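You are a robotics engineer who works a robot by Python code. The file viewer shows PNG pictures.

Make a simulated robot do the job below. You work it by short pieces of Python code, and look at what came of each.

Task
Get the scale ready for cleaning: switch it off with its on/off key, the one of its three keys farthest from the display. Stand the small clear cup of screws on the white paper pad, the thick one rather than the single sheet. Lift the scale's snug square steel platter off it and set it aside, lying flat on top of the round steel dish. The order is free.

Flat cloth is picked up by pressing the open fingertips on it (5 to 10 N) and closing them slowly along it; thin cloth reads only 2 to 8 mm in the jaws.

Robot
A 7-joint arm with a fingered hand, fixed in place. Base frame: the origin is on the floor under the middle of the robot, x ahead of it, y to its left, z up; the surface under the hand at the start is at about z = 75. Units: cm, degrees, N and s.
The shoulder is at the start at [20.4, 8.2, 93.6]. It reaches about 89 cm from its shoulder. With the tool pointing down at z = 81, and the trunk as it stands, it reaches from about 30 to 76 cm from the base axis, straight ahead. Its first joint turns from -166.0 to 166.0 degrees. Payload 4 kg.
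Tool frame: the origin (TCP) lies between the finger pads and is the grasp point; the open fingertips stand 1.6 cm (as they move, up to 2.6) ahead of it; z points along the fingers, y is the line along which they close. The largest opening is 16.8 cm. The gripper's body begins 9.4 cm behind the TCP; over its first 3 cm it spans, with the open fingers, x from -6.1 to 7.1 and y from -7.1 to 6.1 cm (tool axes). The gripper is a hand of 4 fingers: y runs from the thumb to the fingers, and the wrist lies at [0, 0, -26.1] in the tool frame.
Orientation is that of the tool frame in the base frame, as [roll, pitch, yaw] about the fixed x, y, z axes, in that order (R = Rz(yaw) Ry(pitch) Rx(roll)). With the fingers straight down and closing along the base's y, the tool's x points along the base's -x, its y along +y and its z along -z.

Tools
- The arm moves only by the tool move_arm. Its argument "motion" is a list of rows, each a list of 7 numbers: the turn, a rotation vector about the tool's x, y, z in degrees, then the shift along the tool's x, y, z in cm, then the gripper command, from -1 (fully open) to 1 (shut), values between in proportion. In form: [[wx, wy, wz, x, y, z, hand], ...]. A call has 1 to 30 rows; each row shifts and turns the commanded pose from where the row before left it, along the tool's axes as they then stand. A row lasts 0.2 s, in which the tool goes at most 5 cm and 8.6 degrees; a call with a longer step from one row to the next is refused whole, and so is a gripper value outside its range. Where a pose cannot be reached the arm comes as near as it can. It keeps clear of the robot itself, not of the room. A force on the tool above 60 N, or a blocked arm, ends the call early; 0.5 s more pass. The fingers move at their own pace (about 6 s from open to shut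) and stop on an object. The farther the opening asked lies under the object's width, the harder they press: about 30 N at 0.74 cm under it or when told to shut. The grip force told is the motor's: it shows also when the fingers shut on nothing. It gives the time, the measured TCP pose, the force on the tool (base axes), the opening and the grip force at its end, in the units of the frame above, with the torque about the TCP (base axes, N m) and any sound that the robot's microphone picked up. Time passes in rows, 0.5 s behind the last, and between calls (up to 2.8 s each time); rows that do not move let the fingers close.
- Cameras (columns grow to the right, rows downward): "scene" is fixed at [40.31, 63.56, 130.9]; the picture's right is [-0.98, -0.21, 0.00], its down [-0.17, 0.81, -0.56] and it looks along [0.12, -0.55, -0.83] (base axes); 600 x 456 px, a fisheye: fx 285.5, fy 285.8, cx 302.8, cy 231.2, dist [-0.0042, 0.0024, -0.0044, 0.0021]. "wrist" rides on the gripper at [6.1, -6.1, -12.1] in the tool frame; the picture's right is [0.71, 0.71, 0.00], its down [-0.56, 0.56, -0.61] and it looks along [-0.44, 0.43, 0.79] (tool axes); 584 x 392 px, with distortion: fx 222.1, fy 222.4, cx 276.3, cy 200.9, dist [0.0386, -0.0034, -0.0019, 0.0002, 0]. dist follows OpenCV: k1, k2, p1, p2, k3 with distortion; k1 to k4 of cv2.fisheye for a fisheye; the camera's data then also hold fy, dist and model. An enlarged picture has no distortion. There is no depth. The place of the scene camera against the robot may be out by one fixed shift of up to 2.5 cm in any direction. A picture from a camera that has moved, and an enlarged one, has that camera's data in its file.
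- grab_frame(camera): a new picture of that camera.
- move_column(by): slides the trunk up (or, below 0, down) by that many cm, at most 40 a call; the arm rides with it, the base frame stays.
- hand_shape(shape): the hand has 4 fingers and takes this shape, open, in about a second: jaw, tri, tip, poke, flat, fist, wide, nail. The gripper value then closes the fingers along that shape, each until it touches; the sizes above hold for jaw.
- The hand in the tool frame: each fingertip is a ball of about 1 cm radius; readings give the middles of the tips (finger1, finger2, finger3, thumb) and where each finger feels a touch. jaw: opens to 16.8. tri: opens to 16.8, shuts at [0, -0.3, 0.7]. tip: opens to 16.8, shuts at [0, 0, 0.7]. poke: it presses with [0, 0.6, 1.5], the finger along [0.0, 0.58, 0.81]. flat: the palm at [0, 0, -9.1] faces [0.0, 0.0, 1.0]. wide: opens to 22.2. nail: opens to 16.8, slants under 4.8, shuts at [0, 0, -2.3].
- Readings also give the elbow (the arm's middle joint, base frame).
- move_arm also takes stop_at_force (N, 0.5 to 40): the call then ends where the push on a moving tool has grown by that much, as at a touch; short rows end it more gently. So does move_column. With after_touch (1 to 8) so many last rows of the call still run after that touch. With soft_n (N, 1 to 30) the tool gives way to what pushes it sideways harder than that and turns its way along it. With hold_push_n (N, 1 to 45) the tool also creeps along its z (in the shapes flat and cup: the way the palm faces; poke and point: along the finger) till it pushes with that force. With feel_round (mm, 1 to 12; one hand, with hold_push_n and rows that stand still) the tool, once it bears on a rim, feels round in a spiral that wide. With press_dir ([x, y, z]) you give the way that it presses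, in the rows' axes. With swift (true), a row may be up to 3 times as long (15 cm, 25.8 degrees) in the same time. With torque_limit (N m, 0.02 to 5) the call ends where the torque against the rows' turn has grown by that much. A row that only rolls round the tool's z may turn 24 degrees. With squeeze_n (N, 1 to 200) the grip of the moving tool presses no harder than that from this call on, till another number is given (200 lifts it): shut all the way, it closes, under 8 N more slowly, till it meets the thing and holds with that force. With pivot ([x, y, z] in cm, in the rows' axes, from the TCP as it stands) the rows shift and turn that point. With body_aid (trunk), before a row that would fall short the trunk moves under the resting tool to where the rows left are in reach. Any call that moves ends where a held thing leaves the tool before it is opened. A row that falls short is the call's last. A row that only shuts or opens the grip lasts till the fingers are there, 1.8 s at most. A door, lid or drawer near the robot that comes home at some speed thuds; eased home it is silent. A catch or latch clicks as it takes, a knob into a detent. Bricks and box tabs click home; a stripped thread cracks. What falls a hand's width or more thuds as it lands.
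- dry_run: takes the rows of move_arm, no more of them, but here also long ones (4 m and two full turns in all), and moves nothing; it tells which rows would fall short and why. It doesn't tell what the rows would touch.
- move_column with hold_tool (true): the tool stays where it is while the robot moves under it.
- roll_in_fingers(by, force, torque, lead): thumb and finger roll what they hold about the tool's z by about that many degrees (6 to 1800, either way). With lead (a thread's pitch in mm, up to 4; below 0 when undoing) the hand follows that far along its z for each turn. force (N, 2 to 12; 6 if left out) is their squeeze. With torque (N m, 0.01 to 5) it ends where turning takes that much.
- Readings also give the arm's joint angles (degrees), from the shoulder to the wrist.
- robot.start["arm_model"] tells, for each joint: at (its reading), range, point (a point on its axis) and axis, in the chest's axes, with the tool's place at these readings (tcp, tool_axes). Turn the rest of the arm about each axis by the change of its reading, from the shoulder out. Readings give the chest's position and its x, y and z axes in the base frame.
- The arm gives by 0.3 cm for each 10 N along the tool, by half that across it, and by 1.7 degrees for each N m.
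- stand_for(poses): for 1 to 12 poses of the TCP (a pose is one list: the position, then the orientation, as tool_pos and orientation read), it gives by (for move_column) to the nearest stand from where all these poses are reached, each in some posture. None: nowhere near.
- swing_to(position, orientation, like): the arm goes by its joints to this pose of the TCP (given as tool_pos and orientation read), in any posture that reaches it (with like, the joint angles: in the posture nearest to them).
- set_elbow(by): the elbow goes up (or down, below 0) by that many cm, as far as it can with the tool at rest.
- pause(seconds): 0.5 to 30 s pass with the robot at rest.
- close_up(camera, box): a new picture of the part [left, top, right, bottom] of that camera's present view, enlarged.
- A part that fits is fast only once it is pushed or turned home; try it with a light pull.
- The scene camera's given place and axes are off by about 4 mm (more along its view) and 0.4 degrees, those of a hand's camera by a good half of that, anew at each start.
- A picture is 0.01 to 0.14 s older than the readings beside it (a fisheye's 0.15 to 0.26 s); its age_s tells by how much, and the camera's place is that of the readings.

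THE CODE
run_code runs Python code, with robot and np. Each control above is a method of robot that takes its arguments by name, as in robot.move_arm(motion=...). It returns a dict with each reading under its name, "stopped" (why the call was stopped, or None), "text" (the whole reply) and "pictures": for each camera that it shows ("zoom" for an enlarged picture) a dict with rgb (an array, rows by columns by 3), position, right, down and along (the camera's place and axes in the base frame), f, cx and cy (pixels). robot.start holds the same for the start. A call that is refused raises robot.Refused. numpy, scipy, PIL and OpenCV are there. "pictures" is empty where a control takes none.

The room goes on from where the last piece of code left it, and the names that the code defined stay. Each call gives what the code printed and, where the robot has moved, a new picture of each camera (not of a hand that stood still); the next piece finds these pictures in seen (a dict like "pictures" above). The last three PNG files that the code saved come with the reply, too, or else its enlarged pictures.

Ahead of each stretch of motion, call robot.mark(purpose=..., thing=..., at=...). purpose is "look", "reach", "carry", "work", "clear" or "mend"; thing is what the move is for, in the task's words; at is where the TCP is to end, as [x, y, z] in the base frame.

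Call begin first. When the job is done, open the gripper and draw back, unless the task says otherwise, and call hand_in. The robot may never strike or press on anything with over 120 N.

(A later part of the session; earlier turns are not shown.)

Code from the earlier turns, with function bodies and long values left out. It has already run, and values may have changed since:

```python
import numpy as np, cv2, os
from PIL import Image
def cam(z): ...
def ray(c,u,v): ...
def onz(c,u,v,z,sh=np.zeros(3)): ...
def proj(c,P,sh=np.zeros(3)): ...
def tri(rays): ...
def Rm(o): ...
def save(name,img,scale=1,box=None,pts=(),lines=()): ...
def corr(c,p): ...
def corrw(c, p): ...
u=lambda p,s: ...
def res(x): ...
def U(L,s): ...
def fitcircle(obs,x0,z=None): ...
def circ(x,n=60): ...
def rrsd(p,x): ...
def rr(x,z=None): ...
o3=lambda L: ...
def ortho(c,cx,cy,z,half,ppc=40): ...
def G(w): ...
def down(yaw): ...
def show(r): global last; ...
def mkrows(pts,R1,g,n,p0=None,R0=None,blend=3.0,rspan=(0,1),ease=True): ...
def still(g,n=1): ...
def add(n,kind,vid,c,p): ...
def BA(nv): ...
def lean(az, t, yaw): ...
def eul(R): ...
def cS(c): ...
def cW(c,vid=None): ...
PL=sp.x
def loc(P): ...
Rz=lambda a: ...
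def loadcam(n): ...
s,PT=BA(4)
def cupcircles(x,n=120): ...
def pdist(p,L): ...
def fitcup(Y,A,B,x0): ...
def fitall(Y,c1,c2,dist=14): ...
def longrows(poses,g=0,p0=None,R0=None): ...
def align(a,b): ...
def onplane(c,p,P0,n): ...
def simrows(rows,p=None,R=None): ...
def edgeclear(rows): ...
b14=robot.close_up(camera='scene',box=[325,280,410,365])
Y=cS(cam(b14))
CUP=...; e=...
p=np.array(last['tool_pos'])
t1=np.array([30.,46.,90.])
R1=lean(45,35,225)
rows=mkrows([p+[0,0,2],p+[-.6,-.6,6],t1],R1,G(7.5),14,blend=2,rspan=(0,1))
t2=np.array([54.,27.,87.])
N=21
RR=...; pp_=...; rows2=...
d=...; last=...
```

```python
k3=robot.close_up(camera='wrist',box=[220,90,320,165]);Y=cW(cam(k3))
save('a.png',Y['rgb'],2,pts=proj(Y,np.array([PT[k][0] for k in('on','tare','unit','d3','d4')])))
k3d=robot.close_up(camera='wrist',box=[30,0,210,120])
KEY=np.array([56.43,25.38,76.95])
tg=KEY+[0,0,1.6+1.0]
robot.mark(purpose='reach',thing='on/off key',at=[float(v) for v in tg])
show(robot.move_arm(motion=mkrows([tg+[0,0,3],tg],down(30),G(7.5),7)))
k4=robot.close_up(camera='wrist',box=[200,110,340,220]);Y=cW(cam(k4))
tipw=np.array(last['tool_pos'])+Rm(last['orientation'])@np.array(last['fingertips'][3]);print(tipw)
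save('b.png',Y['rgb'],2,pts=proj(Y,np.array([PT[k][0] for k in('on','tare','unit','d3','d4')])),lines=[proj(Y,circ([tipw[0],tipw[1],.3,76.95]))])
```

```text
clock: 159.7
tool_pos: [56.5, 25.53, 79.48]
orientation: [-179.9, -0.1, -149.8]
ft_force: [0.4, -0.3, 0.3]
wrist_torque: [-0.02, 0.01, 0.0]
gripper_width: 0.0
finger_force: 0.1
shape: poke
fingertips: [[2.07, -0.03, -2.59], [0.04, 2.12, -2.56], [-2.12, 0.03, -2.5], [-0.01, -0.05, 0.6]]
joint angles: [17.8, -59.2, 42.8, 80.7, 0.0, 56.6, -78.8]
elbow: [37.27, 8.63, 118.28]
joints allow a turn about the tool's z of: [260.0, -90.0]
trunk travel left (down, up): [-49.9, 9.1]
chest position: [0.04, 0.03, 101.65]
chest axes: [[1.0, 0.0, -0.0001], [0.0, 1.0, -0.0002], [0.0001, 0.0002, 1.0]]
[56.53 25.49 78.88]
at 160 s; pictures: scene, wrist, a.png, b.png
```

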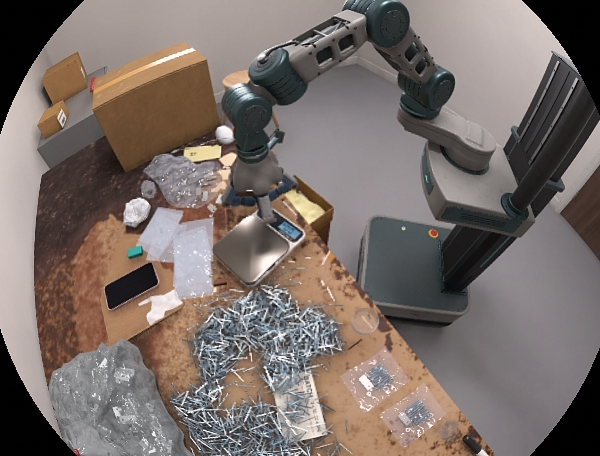

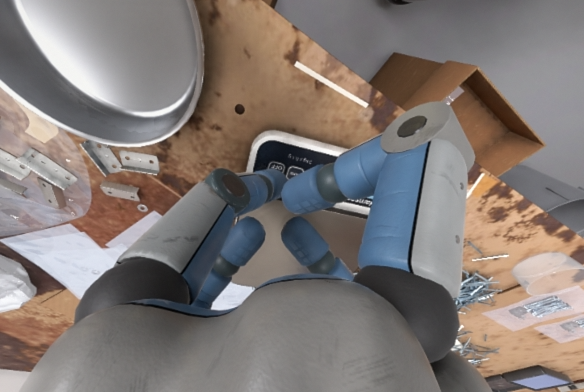

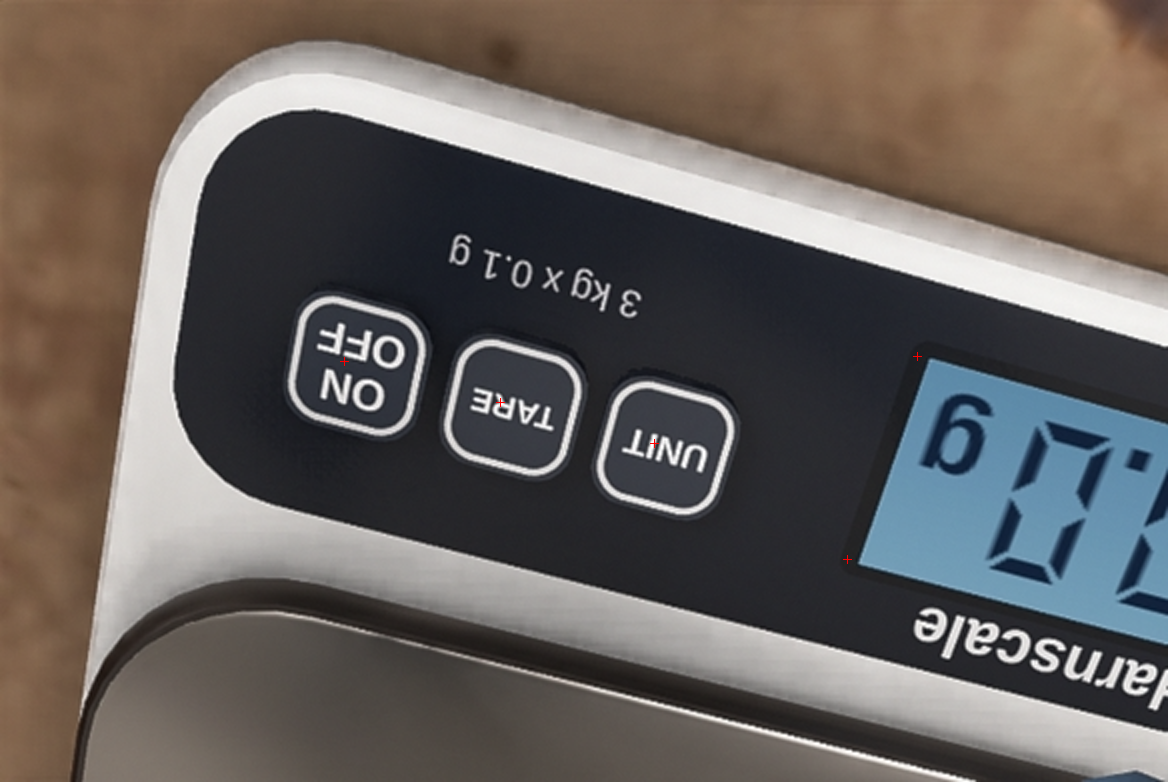

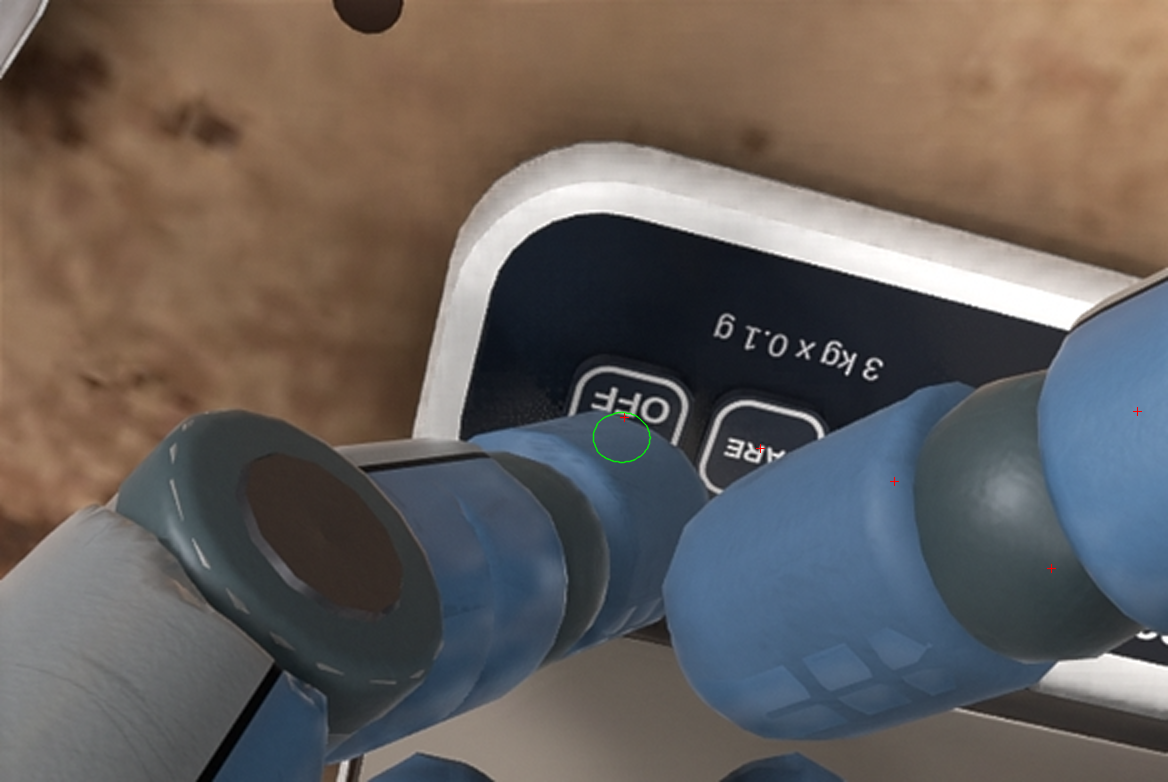

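```python
g=G(7.5);p=np.array(last['tool_pos']);tg=np.array([56.45,25.48,78.2])
rows=mkrows([[56.45,25.48,78.9]],None,g,2,ease=False)+[[0,0,0,0,0,.1,g]]*9+[[0,0,0,0,0,0,g],[0,0,0,0,0,-1,g],[0,0,0,0,0,-2,g],[0,0,0,0,0,-2,g]]
robot.mark(purpose='work',thing='on/off key',at=[56.45,25.48,78.4])
show(robot.move_arm(motion=rows,stop_at_force=5,after_touch=4))
k5=robot.close_up(camera='scene',box=[245,190,315,260])
```

```text
clock: 164.1
tool_pos: [56.42, 25.64, 83.49]
orientation: [-180.0, 0.0, -149.8]
ft_force: [-1.1, 0.2, -0.7]
wrist_torque: [0.01, -0.03, -0.02]
gripper_width: 0.0
finger_force: 0.1
shape: poke
fingertips: [[2.07, -0.03, -2.59], [0.04, 2.12, -2.56], [-2.12, 0.03, -2.5], [0.01, 0.0, 0.67]]
joint angles: [16.7, -58.2, 38.2, 79.9, 0.1, 61.8, -78.8]
elbow: [36.15, 8.0, 119.88]
joints allow a turn about the tool's z of: [260.0, -90.0]
a touch in row 9; it went on from row 12
trunk travel left (down, up): [-50.0, 9.0]
chest position: [0.05, 0.02, 101.64]
chest axes: [[1.0, -0.0001, -0.0002], [0.0001, 1.0, -0.0002], [0.0002, 0.0002, 1.0]]
heard: click
at 164 s; pictures: scene, wrist, 208_zoom.png
```

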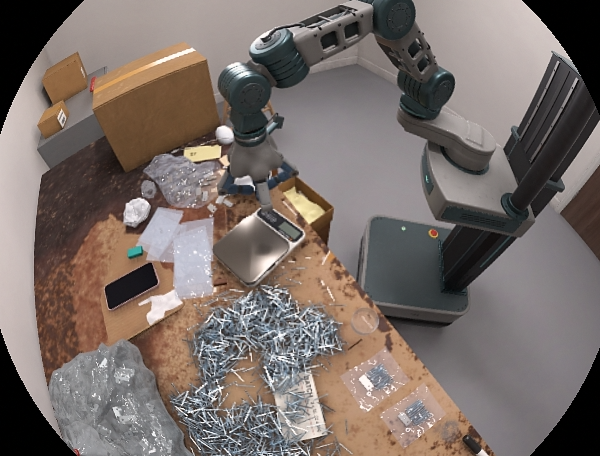

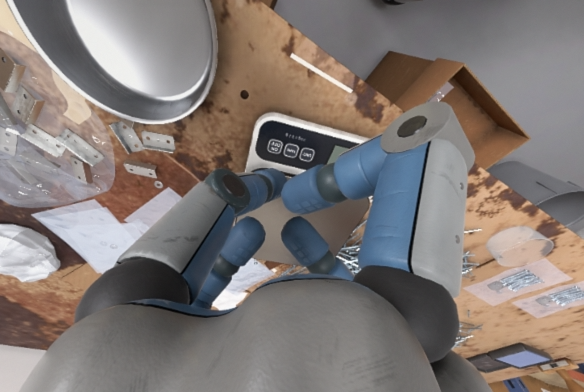

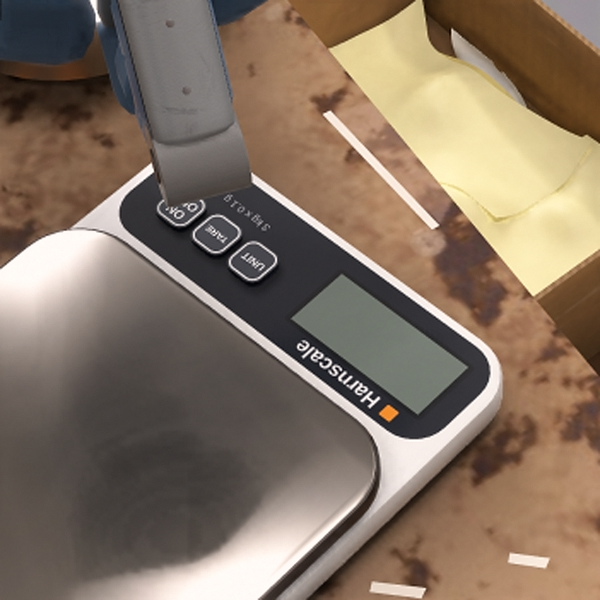

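```python
Rpl=lean(240.5,4,60.5);tg=np.array([56.7,35.42,80.5])-.7*Rpl[:,2]
robot.mark(purpose='reach',thing='square steel platter',at=[float(v) for v in tg])
last=robot.hand_shape(shape='tip')
show(robot.move_arm(motion=mkrows([tg+[0,0,2],tg],Rpl,G(15.2),10)))
q1=robot.close_up(camera='wrist',box=[130,70,420,270]);Y=cW(cam(q1))
save('a.png',Y['rgb'],2.5,lines=[proj(Y,rr(PL))])
q2=robot.close_up(camera='scene',box=[195,185,315,305]);save('b.png',cam(q2)['rgb'],1.5)
```

```text
clock: 168.2
tool_pos: [56.76, 35.42, 81.42]
orientation: [180.0, -4.0, -119.8]
ft_force: [0.2, -0.2, -0.3]
wrist_torque: [0.03, -0.01, 0.0]
gripper_width: 15.23
finger_force: 0.0
shape: tip
fingertips: [[12.43, 0.02, -1.27], [-0.04, 8.55, 0.69], [-12.41, -0.05, -1.34], [-0.03, -8.49, 0.65]]
joint angles: [-0.3, -46.6, 52.3, 59.7, 3.0, 71.9, -106.0]
elbow: [38.35, 16.75, 114.78]
joints allow a turn about the tool's z of: [280.0, -60.0]
trunk travel left (down, up): [-50.0, 9.0]
chest position: [0.03, 0.04, 101.65]
chest axes: [[1.0, 0.0, 0.0], [0.0, 1.0, -0.0003], [0.0, 0.0003, 1.0]]
at 169 s; pictures: scene, wrist, a.png, b.png
```

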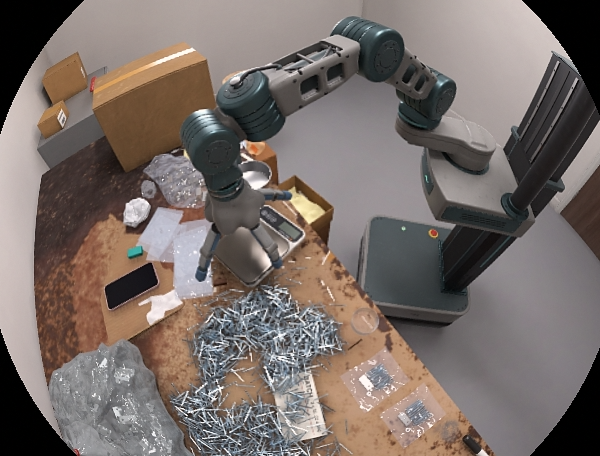

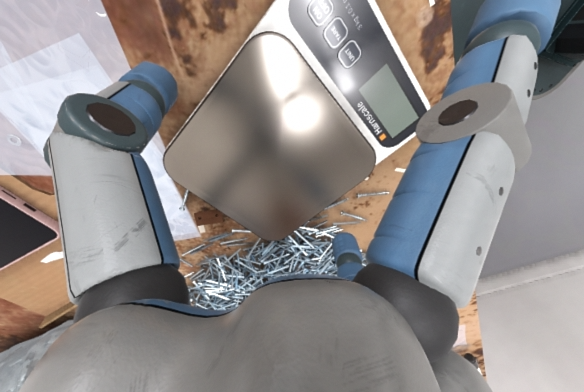

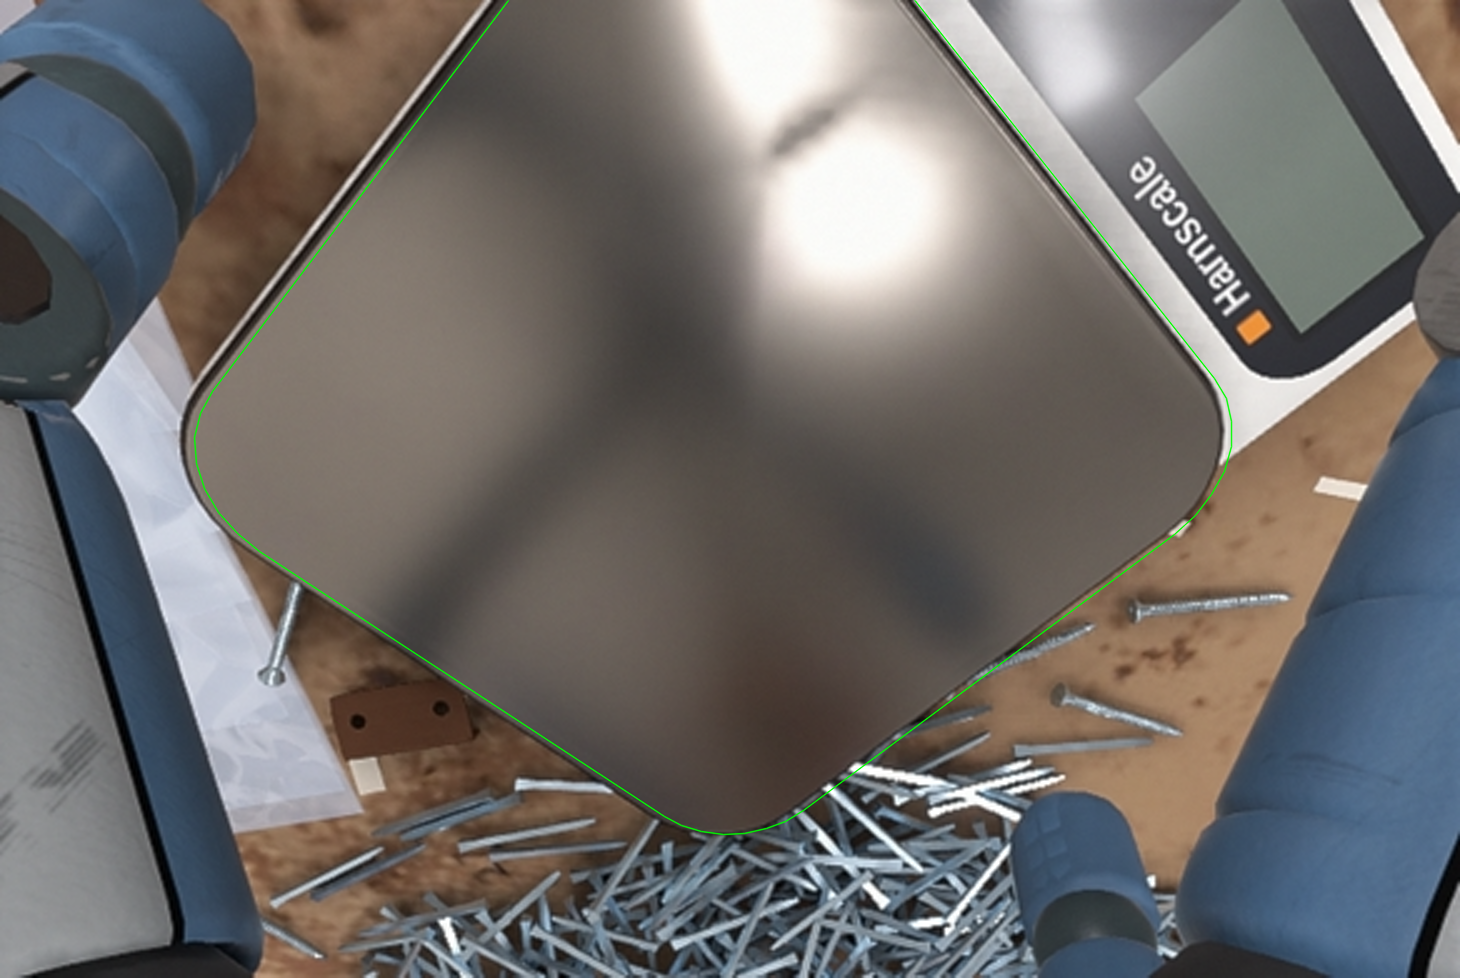

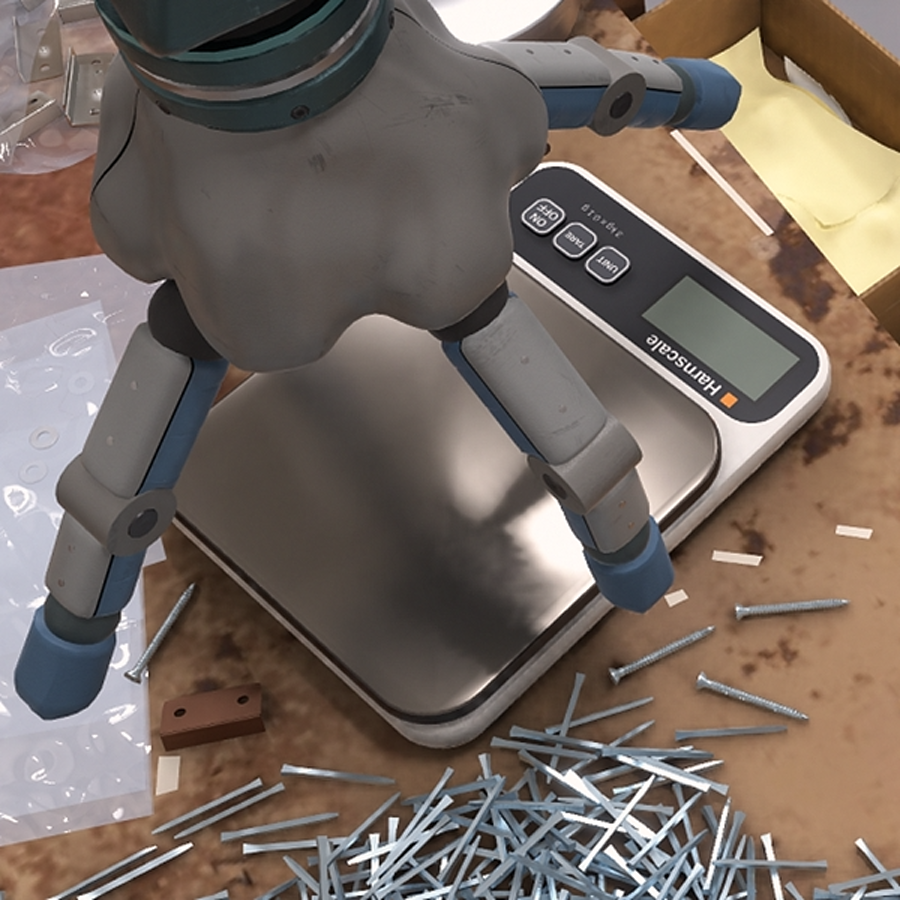

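```python
tg=np.array([56.8,35.45,77.42])-.7*Rpl[:,2]
robot.mark(purpose='reach',thing='square steel platter',at=[float(v) for v in tg]);print(tg)
r=show(robot.move_arm(motion=mkrows([tg],Rpl,G(14.8),6)))
r=show(robot.move_arm(motion=still(1,2),squeeze_n=12))
print(np.array(r['tool_pos'])+np.array(r['fingertips'])@Rm(r['orientation']).T, r['touch'])
q1=robot.close_up(camera='wrist',box=[110,30,260,170]);save('a.png',cam(q1)['rgb'],1.5)
q2=robot.close_up(camera='scene',box=[235,195,315,290]);save('b.png',cam(q2)['rgb'],1.3)
```

```text
[56.82 35.49 78.12]
clock: 171.1
tool_pos: [56.92, 35.55, 78.23]
orientation: [-179.9, -4.1, -119.6]
ft_force: [-0.5, 0.0, 0.5]
wrist_torque: [0.01, 0.0, -0.01]
gripper_width: 14.68
finger_force: 0.1
shape: tip
fingertips: [[12.43, 0.02, -1.27], [0.05, 8.29, 0.67], [-12.41, -0.05, -1.34], [0.08, -8.31, 0.67]]
joint angles: [-0.4, -46.4, 55.7, 60.2, 2.7, 68.0, -106.1]
elbow: [38.88, 17.67, 113.22]
joints allow a turn about the tool's z of: [280.0, -60.0]
trunk travel left (down, up): [-50.0, 9.0]
chest position: [0.04, 0.03, 101.65]
chest axes: [[1.0, 0.0, -0.0001], [0.0, 1.0, -0.0002], [0.0001, 0.0002, 1.0]]
clock: 172.9
tool_pos: [56.9, 35.54, 78.25]
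orientation: [-179.9, -4.1, -119.6]
ft_force: [-1.4, 0.8, -0.1]
mean force: [-0.29, 0.05, 0.14]
wrist_torque: [0.01, 0.04, 0.0]
gripper_width: 13.06
finger_force: 12.0
shape: tip
fingertips: [[10.79, 0.03, 0.01], [0.04, 7.37, 0.71], [-10.98, 0.04, -0.05], [-0.05, -7.39, 0.64]]
touch: [-, [0.03, 6.74, 0.57], -, [-0.05, -6.62, 0.53]]
joint angles: [-0.4, -46.4, 55.7, 60.3, 2.5, 68.0, -106.0]
elbow: [38.88, 17.67, 113.22]
joints allow a turn about the tool's z of: [280.0, -60.0]
trunk travel left (down, up): [-50.0, 9.0]
chest position: [0.03, 0.03, 101.65]
chest axes: [[1.0, 0.0001, 0.0], [-0.0001, 1.0, -0.0002], [0.0, 0.0002, 1.0]]
[[51.56 26.2  79.01]
 [50.45 39.1  77.53]
 [62.28 45.09 77.51]
 [63.33 31.89 77.62]] [None, [0.03, 6.74, 0.57], None, [-0.05, -6.62, 0.53]]
at 174 s; pictures: scene, wrist, a.png, b.png
```

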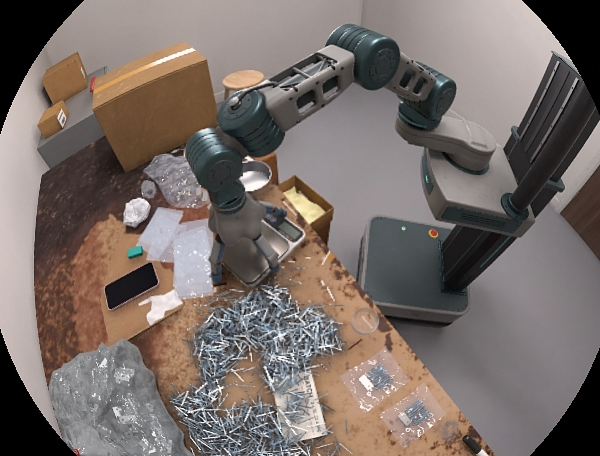

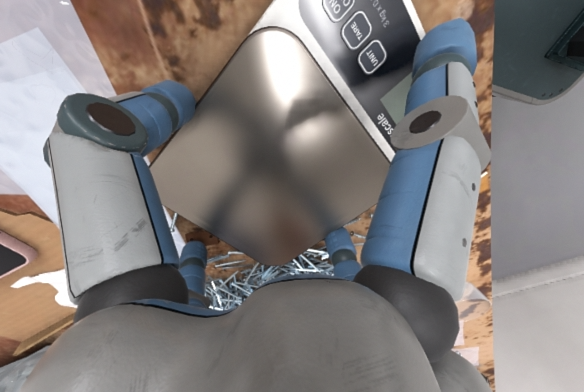

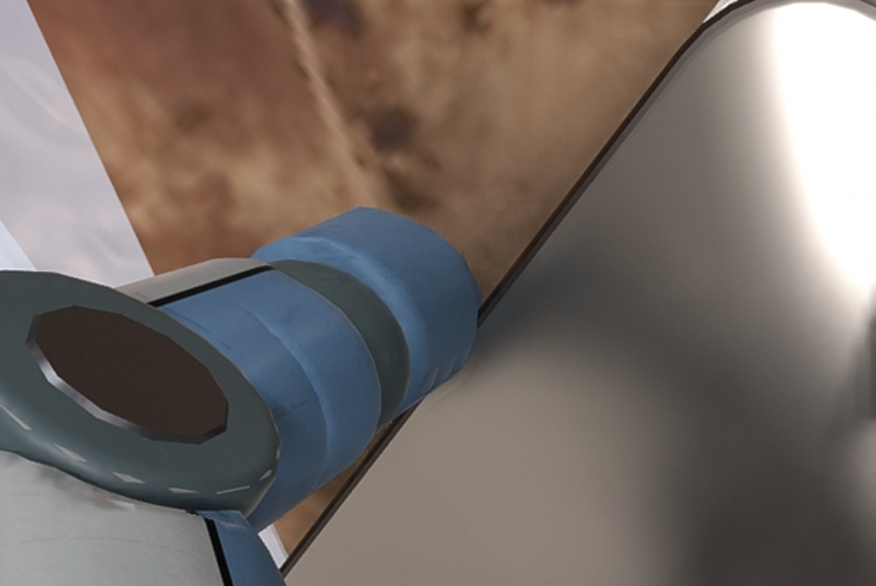

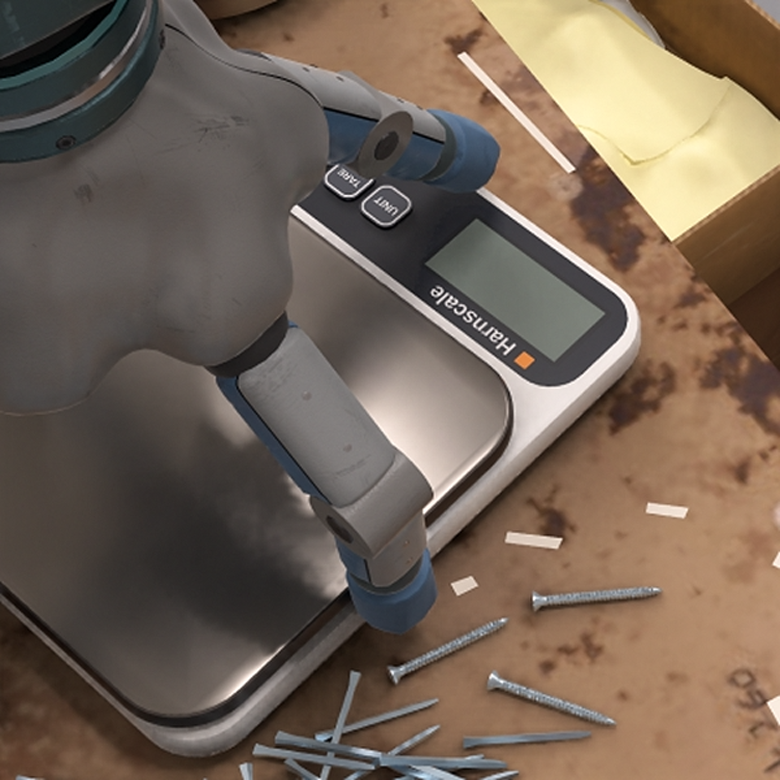

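```python
ppl=np.array(last['tool_pos']);Rplm=Rm(last['orientation'])
robot.mark(purpose='work',thing='square steel platter',at=[float(v) for v in ppl+[0,0,1.5]])
r=show(robot.move_arm(motion=mkrows([ppl+[0,0,1.5]],None,1,6)+still(1,2),stop_at_force=15))
q1=robot.close_up(camera='wrist',box=[110,0,420,280]);save('a.png',cam(q1)['rgb'],1.5)
q2=robot.close_up(camera='scene',box=[235,195,315,290]);save('b.png',cam(q2)['rgb'],1.3)
```

```text
clock: 175.9
tool_pos: [56.73, 35.5, 79.63]
orientation: [-179.9, -4.1, -119.6]
ft_force: [0.3, -0.5, -0.8]
mean force: [0.23, -0.33, -0.52]
wrist_torque: [0.0, 0.0, 0.0]
gripper_width: 13.05
finger_force: 11.8
shape: tip
fingertips: [[9.82, 0.03, 0.49], [0.04, 7.37, 0.71], [-9.83, 0.03, 0.58], [-0.05, -7.39, 0.64]]
touch: [-, [-0.03, 6.83, 0.57], -, [0.04, -6.74, 0.61]]
joint angles: [-0.6, -46.3, 54.0, 60.2, 2.9, 69.7, -106.2]
elbow: [38.52, 17.14, 114.16]
joints allow a turn about the tool's z of: [280.0, -60.0]
trunk travel left (down, up): [-50.0, 9.0]
chest position: [0.04, 0.03, 101.65]
chest axes: [[1.0, 0.0, -0.0001], [0.0, 1.0, -0.0002], [0.0001, 0.0002, 1.0]]
at 177 s; pictures: scene, wrist, a.png, b.png
```

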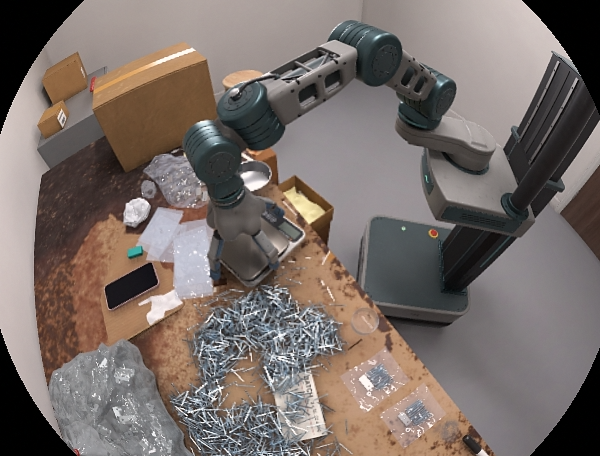

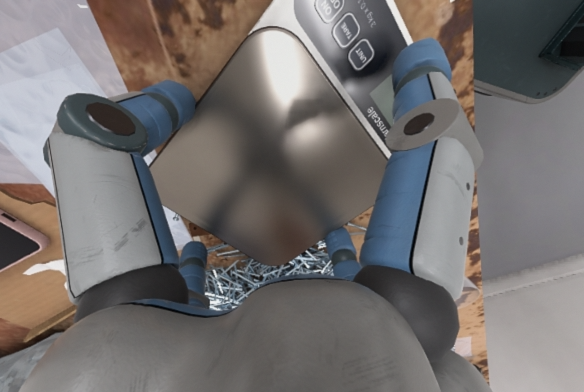

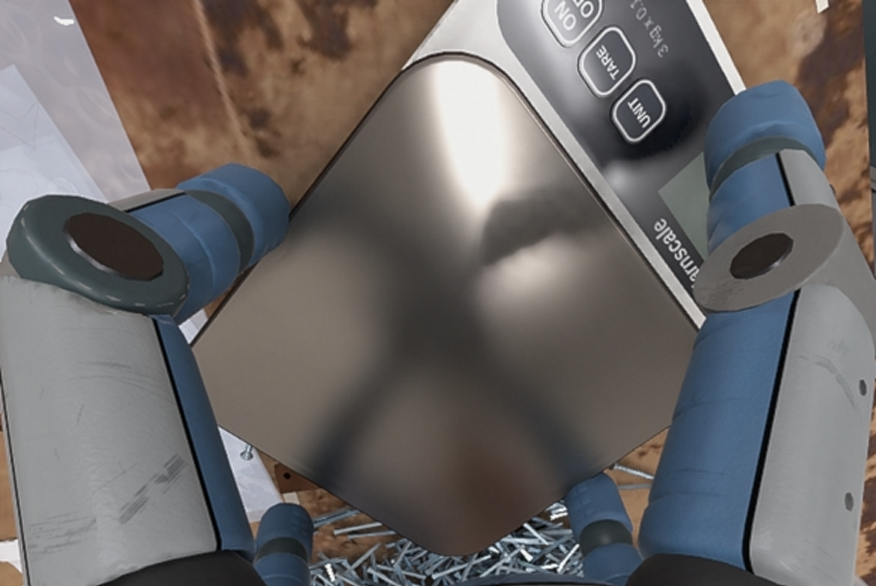

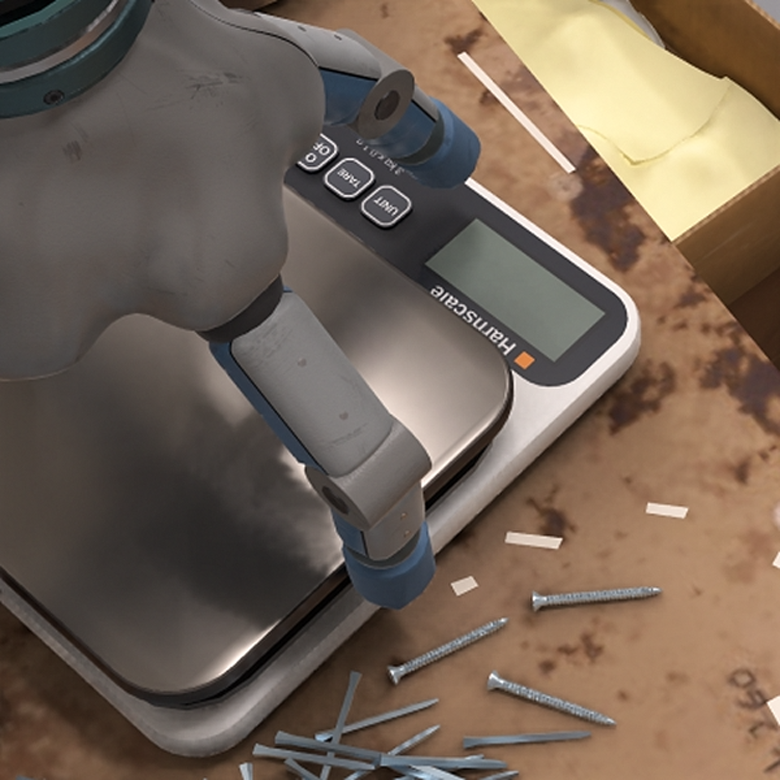

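```python
Y=cW(cam(k3d));save('a.png',Y['rgb'],2,lines=[proj(Y,circ([63.25,15.15,5.8,78.4]))])
p=np.array(last['tool_pos']);tg=np.array([63.35,15.25,80.8])
robot.mark(purpose='carry',thing='square steel platter',at=[63.35,15.25,79.1])
r=show(robot.move_arm(motion=mkrows([p+[0,0,4],tg+[0,0,3],tg],Rplm,1,14,blend=3)))
q2=robot.close_up(camera='scene',box=[205,130,300,215]);save('b.png',cam(q2)['rgb'],1.5)
```

```text
clock: 180.2
tool_pos: [63.4, 15.05, 80.48]
orientation: [-179.9, -4.1, -119.6]
ft_force: [-0.1, 0.3, -1.2]
wrist_torque: [0.01, 0.0, 0.05]
gripper_width: 13.05
finger_force: 11.5
shape: tip
fingertips: [[9.82, 0.03, 0.49], [0.04, 7.37, 0.71], [-9.83, 0.03, 0.58], [-0.05, -7.39, 0.64]]
touch: [-, [0.02, 6.76, 0.57], -, [0.02, -6.67, 0.6]]
joint angles: [19.7, -48.1, 45.8, 72.9, 5.1, 64.6, -126.7]
elbow: [40.38, 4.69, 117.23]
joints allow a turn about the tool's z of: [310.0, -40.0]
trunk travel left (down, up): [-50.0, 9.0]
chest position: [0.05, 0.02, 101.64]
chest axes: [[1.0, 0.0, -0.0002], [0.0, 1.0, -0.0001], [0.0002, 0.0001, 1.0]]
at 181 s; pictures: scene, wrist, a.png, b.png
```

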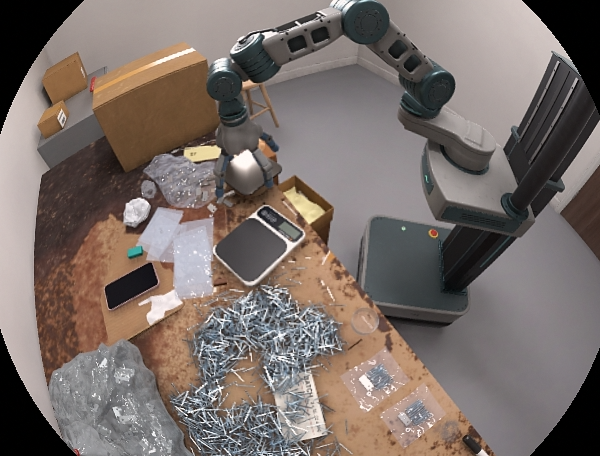

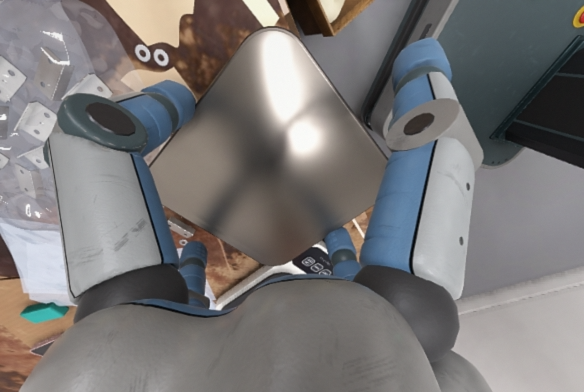

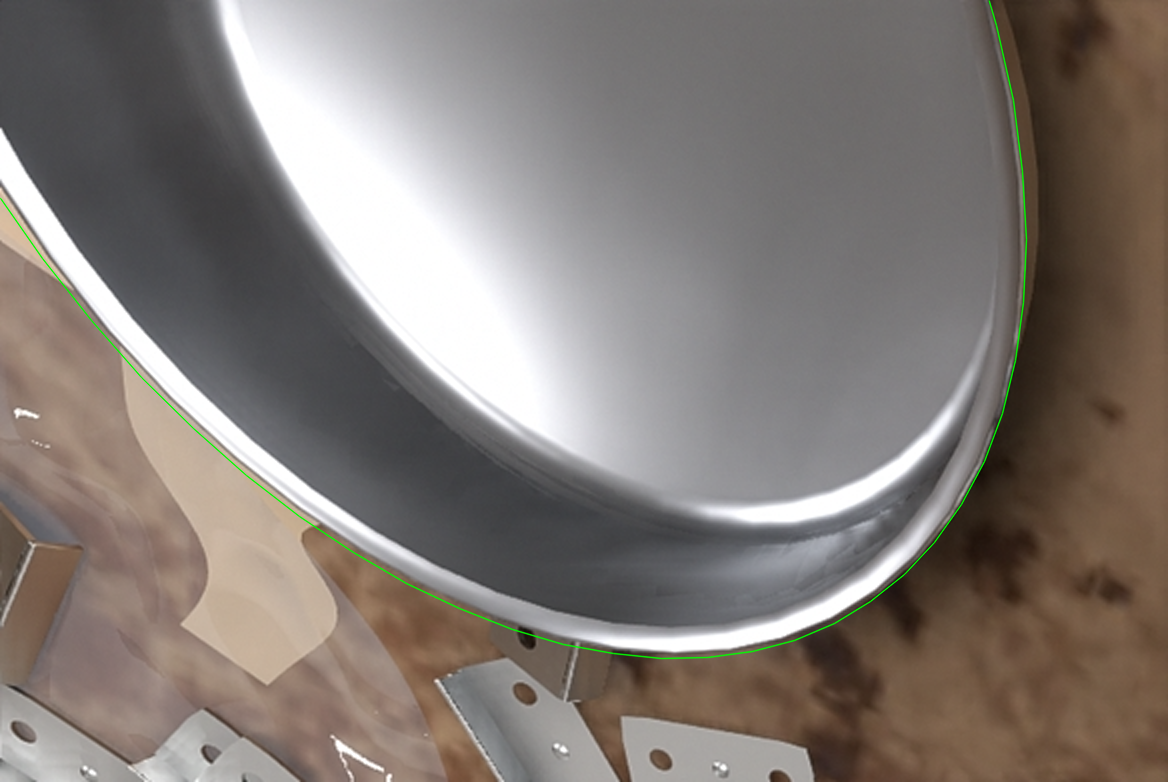

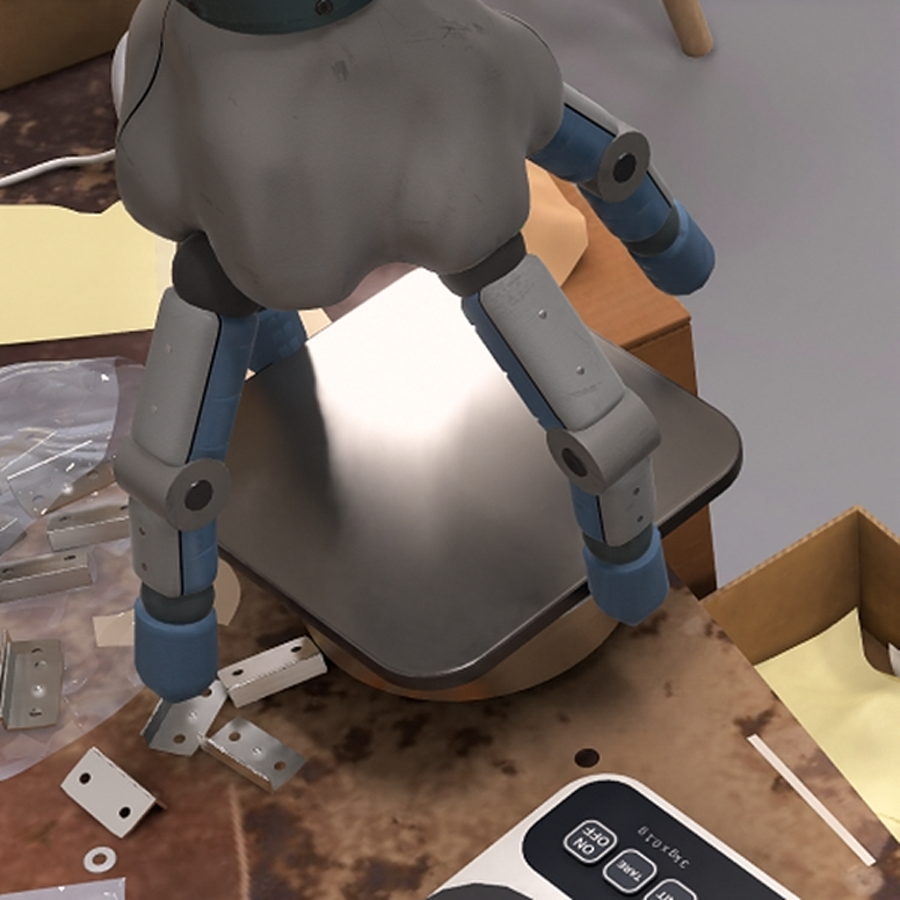

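```python
p=np.array(last['tool_pos']);a_=np.array([63.32,15.2,79.9])
rows=mkrows([a_],None,1,2,ease=False)+mkrows([a_-[0,0,1.3]],None,1,9,p0=a_,ease=False)
robot.mark(purpose='carry',thing='square steel platter',at=[63.32,15.2,79.1])
r=show(robot.move_arm(motion=rows,stop_at_force=3))
q2=robot.close_up(camera='scene',box=[205,130,300,215]);save('b.png',cam(q2)['rgb'],1.3)
```

```text
clock: 183.5
tool_pos: [63.47, 15.34, 79.14]
orientation: [-179.9, -4.1, -119.6]
ft_force: [-0.5, 0.2, 2.1]
wrist_torque: [0.01, 0.02, 0.0]
gripper_width: 13.05
finger_force: 12.1
shape: tip
fingertips: [[9.82, 0.03, 0.49], [0.04, 7.37, 0.71], [-9.83, 0.03, 0.58], [-0.05, -7.39, 0.64]]
touch: [-, [-0.01, 6.79, 0.66], -, [0.0, -6.68, 0.62]]
joint angles: [19.4, -48.0, 47.4, 73.2, 4.8, 62.8, -126.2]
elbow: [40.71, 4.98, 116.98]
joints allow a turn about the tool's z of: [310.0, -40.0]
trunk travel left (down, up): [-50.0, 9.0]
chest position: [0.03, 0.01, 101.64]
chest axes: [[1.0, 0.0, 0.0], [0.0, 1.0, 0.0], [0.0, 0.0, 1.0]]
stopped in row 11: the force on the tool changed by as much as was asked; the commanded pose now lies on the row's line, as far along as the tool got
at 184 s; pictures: scene, wrist, b.png
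```

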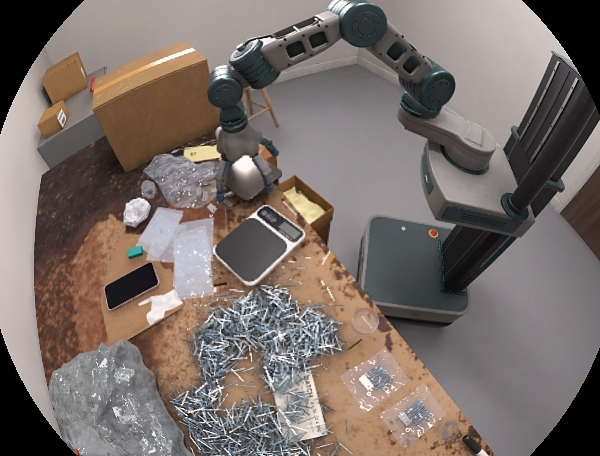

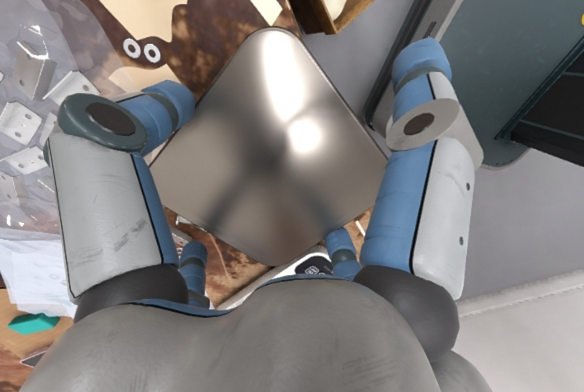

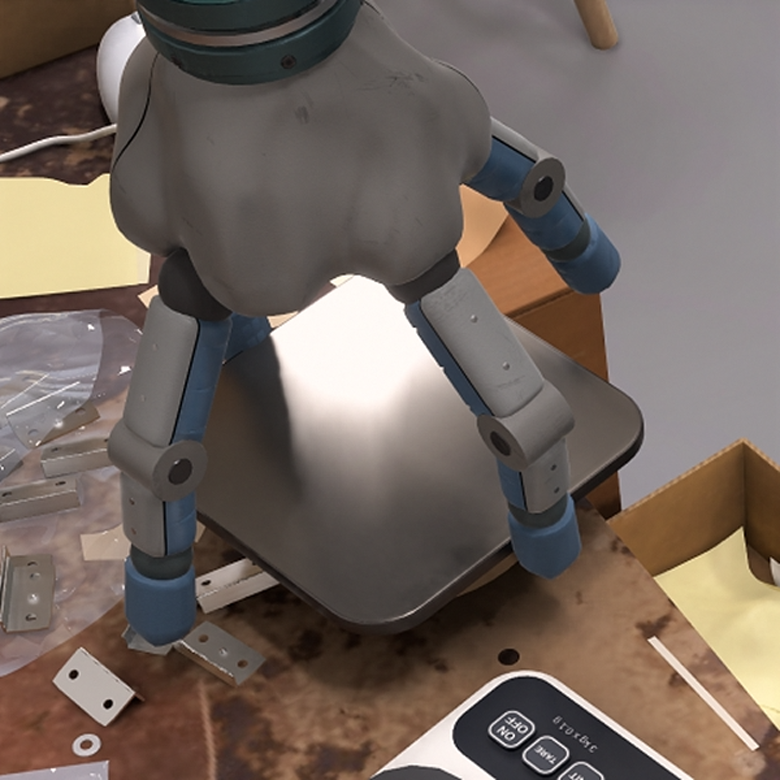

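```python
p=np.array(last['tool_pos'])
robot.mark(purpose='clear',thing='square steel platter',at=[float(v) for v in p+[-3,3,7]])
last=robot.move_arm(motion=still(G(15.3),1)+mkrows([p+[0,0,5],p+[-3,3,7]],None,-1,6))
last=robot.hand_shape(shape='nail');print(last['fingertips'])
tg=np.array([32.,46.,84.])
robot.mark(purpose='mend',thing='spilled screws of the cup',at=[float(v) for v in tg])
r=show(robot.move_arm(motion=mkrows([tg+[0,0,3],tg],down(45),G(3.5),24)))
q2=robot.close_up(camera='scene',box=[200,140,320,295]);save('a.png',cam(q2)['rgb'],1.3)
q3=robot.close_up(camera='scene',box=[262,368,338,448])
im,T=ortho(cS(cam(q3)),39.5,65.5,76.0,6.5,80);Image.fromarray(im).save('b.png')
```

```text
[[12.34, 0.05, -1.3], [-0.07, 9.3, 0.76], [-12.41, 0.03, -1.14], [0.0, -9.35, 0.69]]
clock: 193.1
tool_pos: [31.84, 46.11, 84.1]
orientation: [180.0, 0.0, -135.0]
ft_force: [-0.3, 0.1, 0.6]
wrist_torque: [0.0, -0.01, 0.0]
gripper_width: 3.48
finger_force: 0.0
shape: nail
fingertips: [[12.34, 0.05, -1.3], [0.0, 2.68, -2.26], [-12.42, -0.02, -1.3], [-0.01, -2.72, -2.29]]
joint angles: [-6.9, -71.0, 35.5, 83.4, 0.0, 61.2, -57.2]
elbow: [26.16, 19.77, 120.36]
joints allow a turn about the tool's z of: [230.0, -110.0]
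trunk travel left (down, up): [-50.0, 9.0]
chest position: [0.04, 0.04, 101.65]
chest axes: [[1.0, 0.0, -0.0001], [0.0, 1.0, -0.0003], [0.0001, 0.0003, 1.0]]
at 194 s; pictures: scene, wrist, a.png, b.png
```

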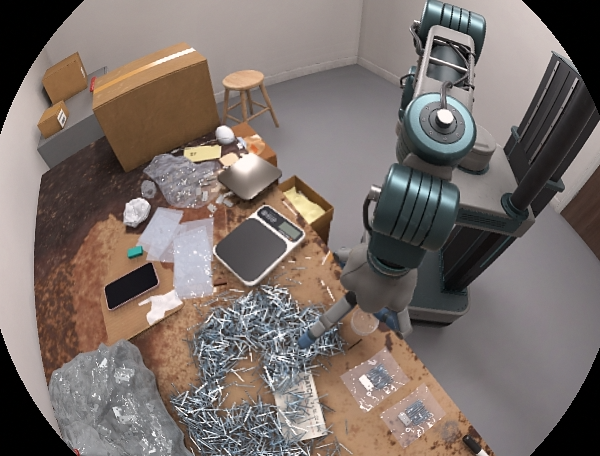

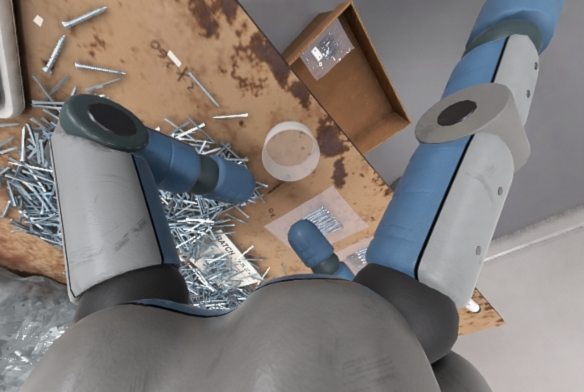

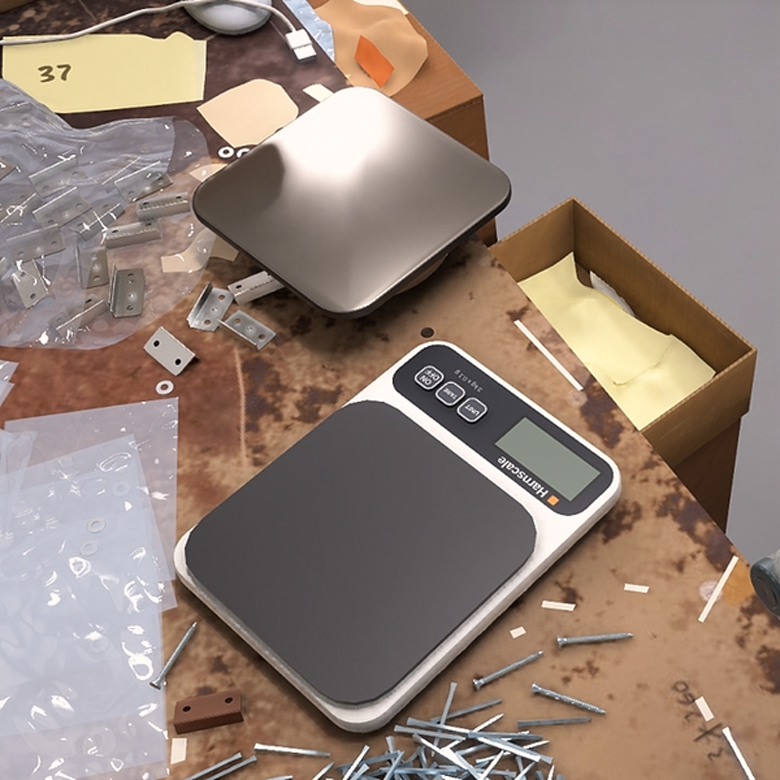

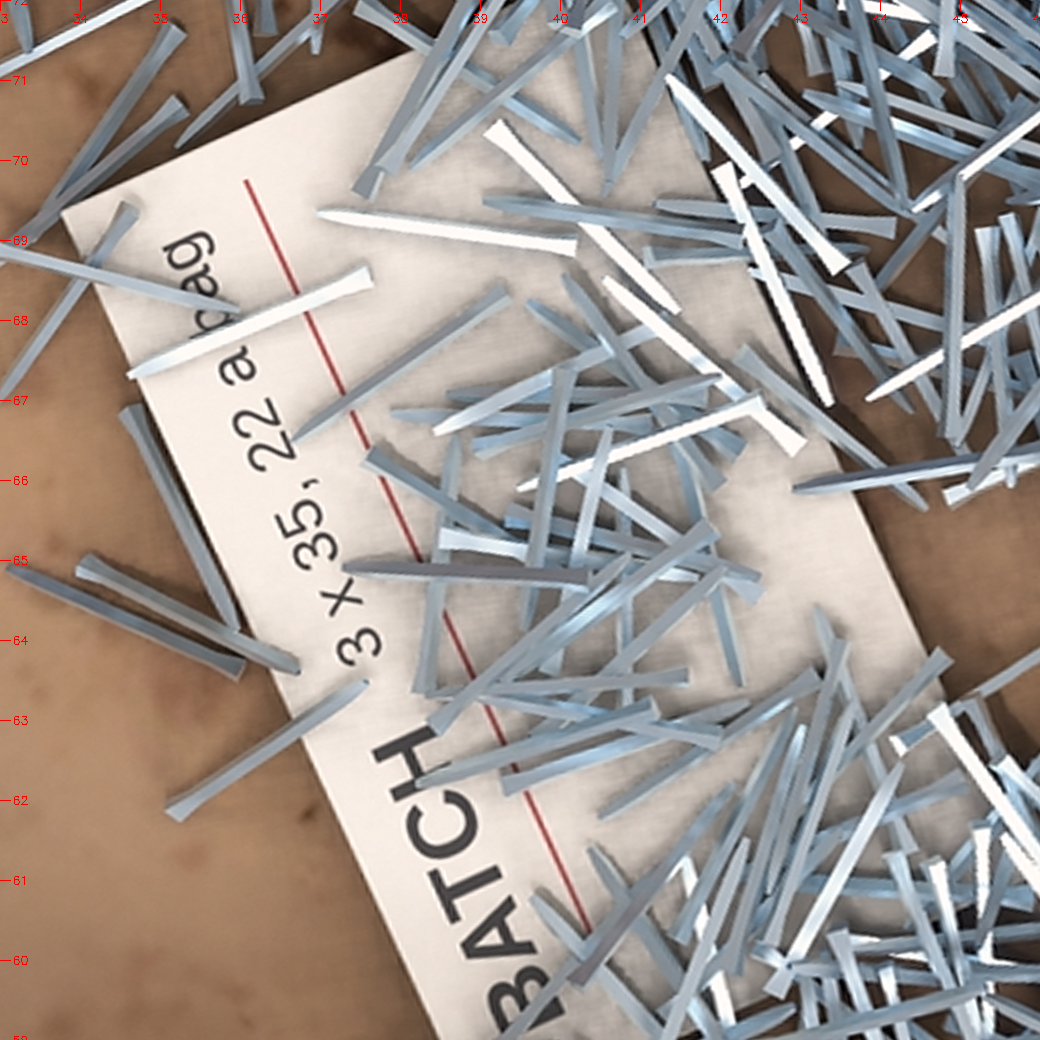

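```python
q4=robot.close_up(camera='wrist',box=[180,100,370,280]);Y=cW(cam(q4));save('a.png',Y['rgb'],2,lines=[proj(Y,q) for q in cupcircles(np.array([30.45,46.65,76.15,0,0,1]))])
q5=robot.close_up(camera='scene',box=[295,350,385,440])
im,T=ortho(cS(cam(q5)),32,63,74.9,8,50);cv2.circle(im,T((32.2,61.9)),125,(0,200,0),1);Image.fromarray(im).save('b.png')
```

```text
at 198 s; pictures: a.png, b.png
```

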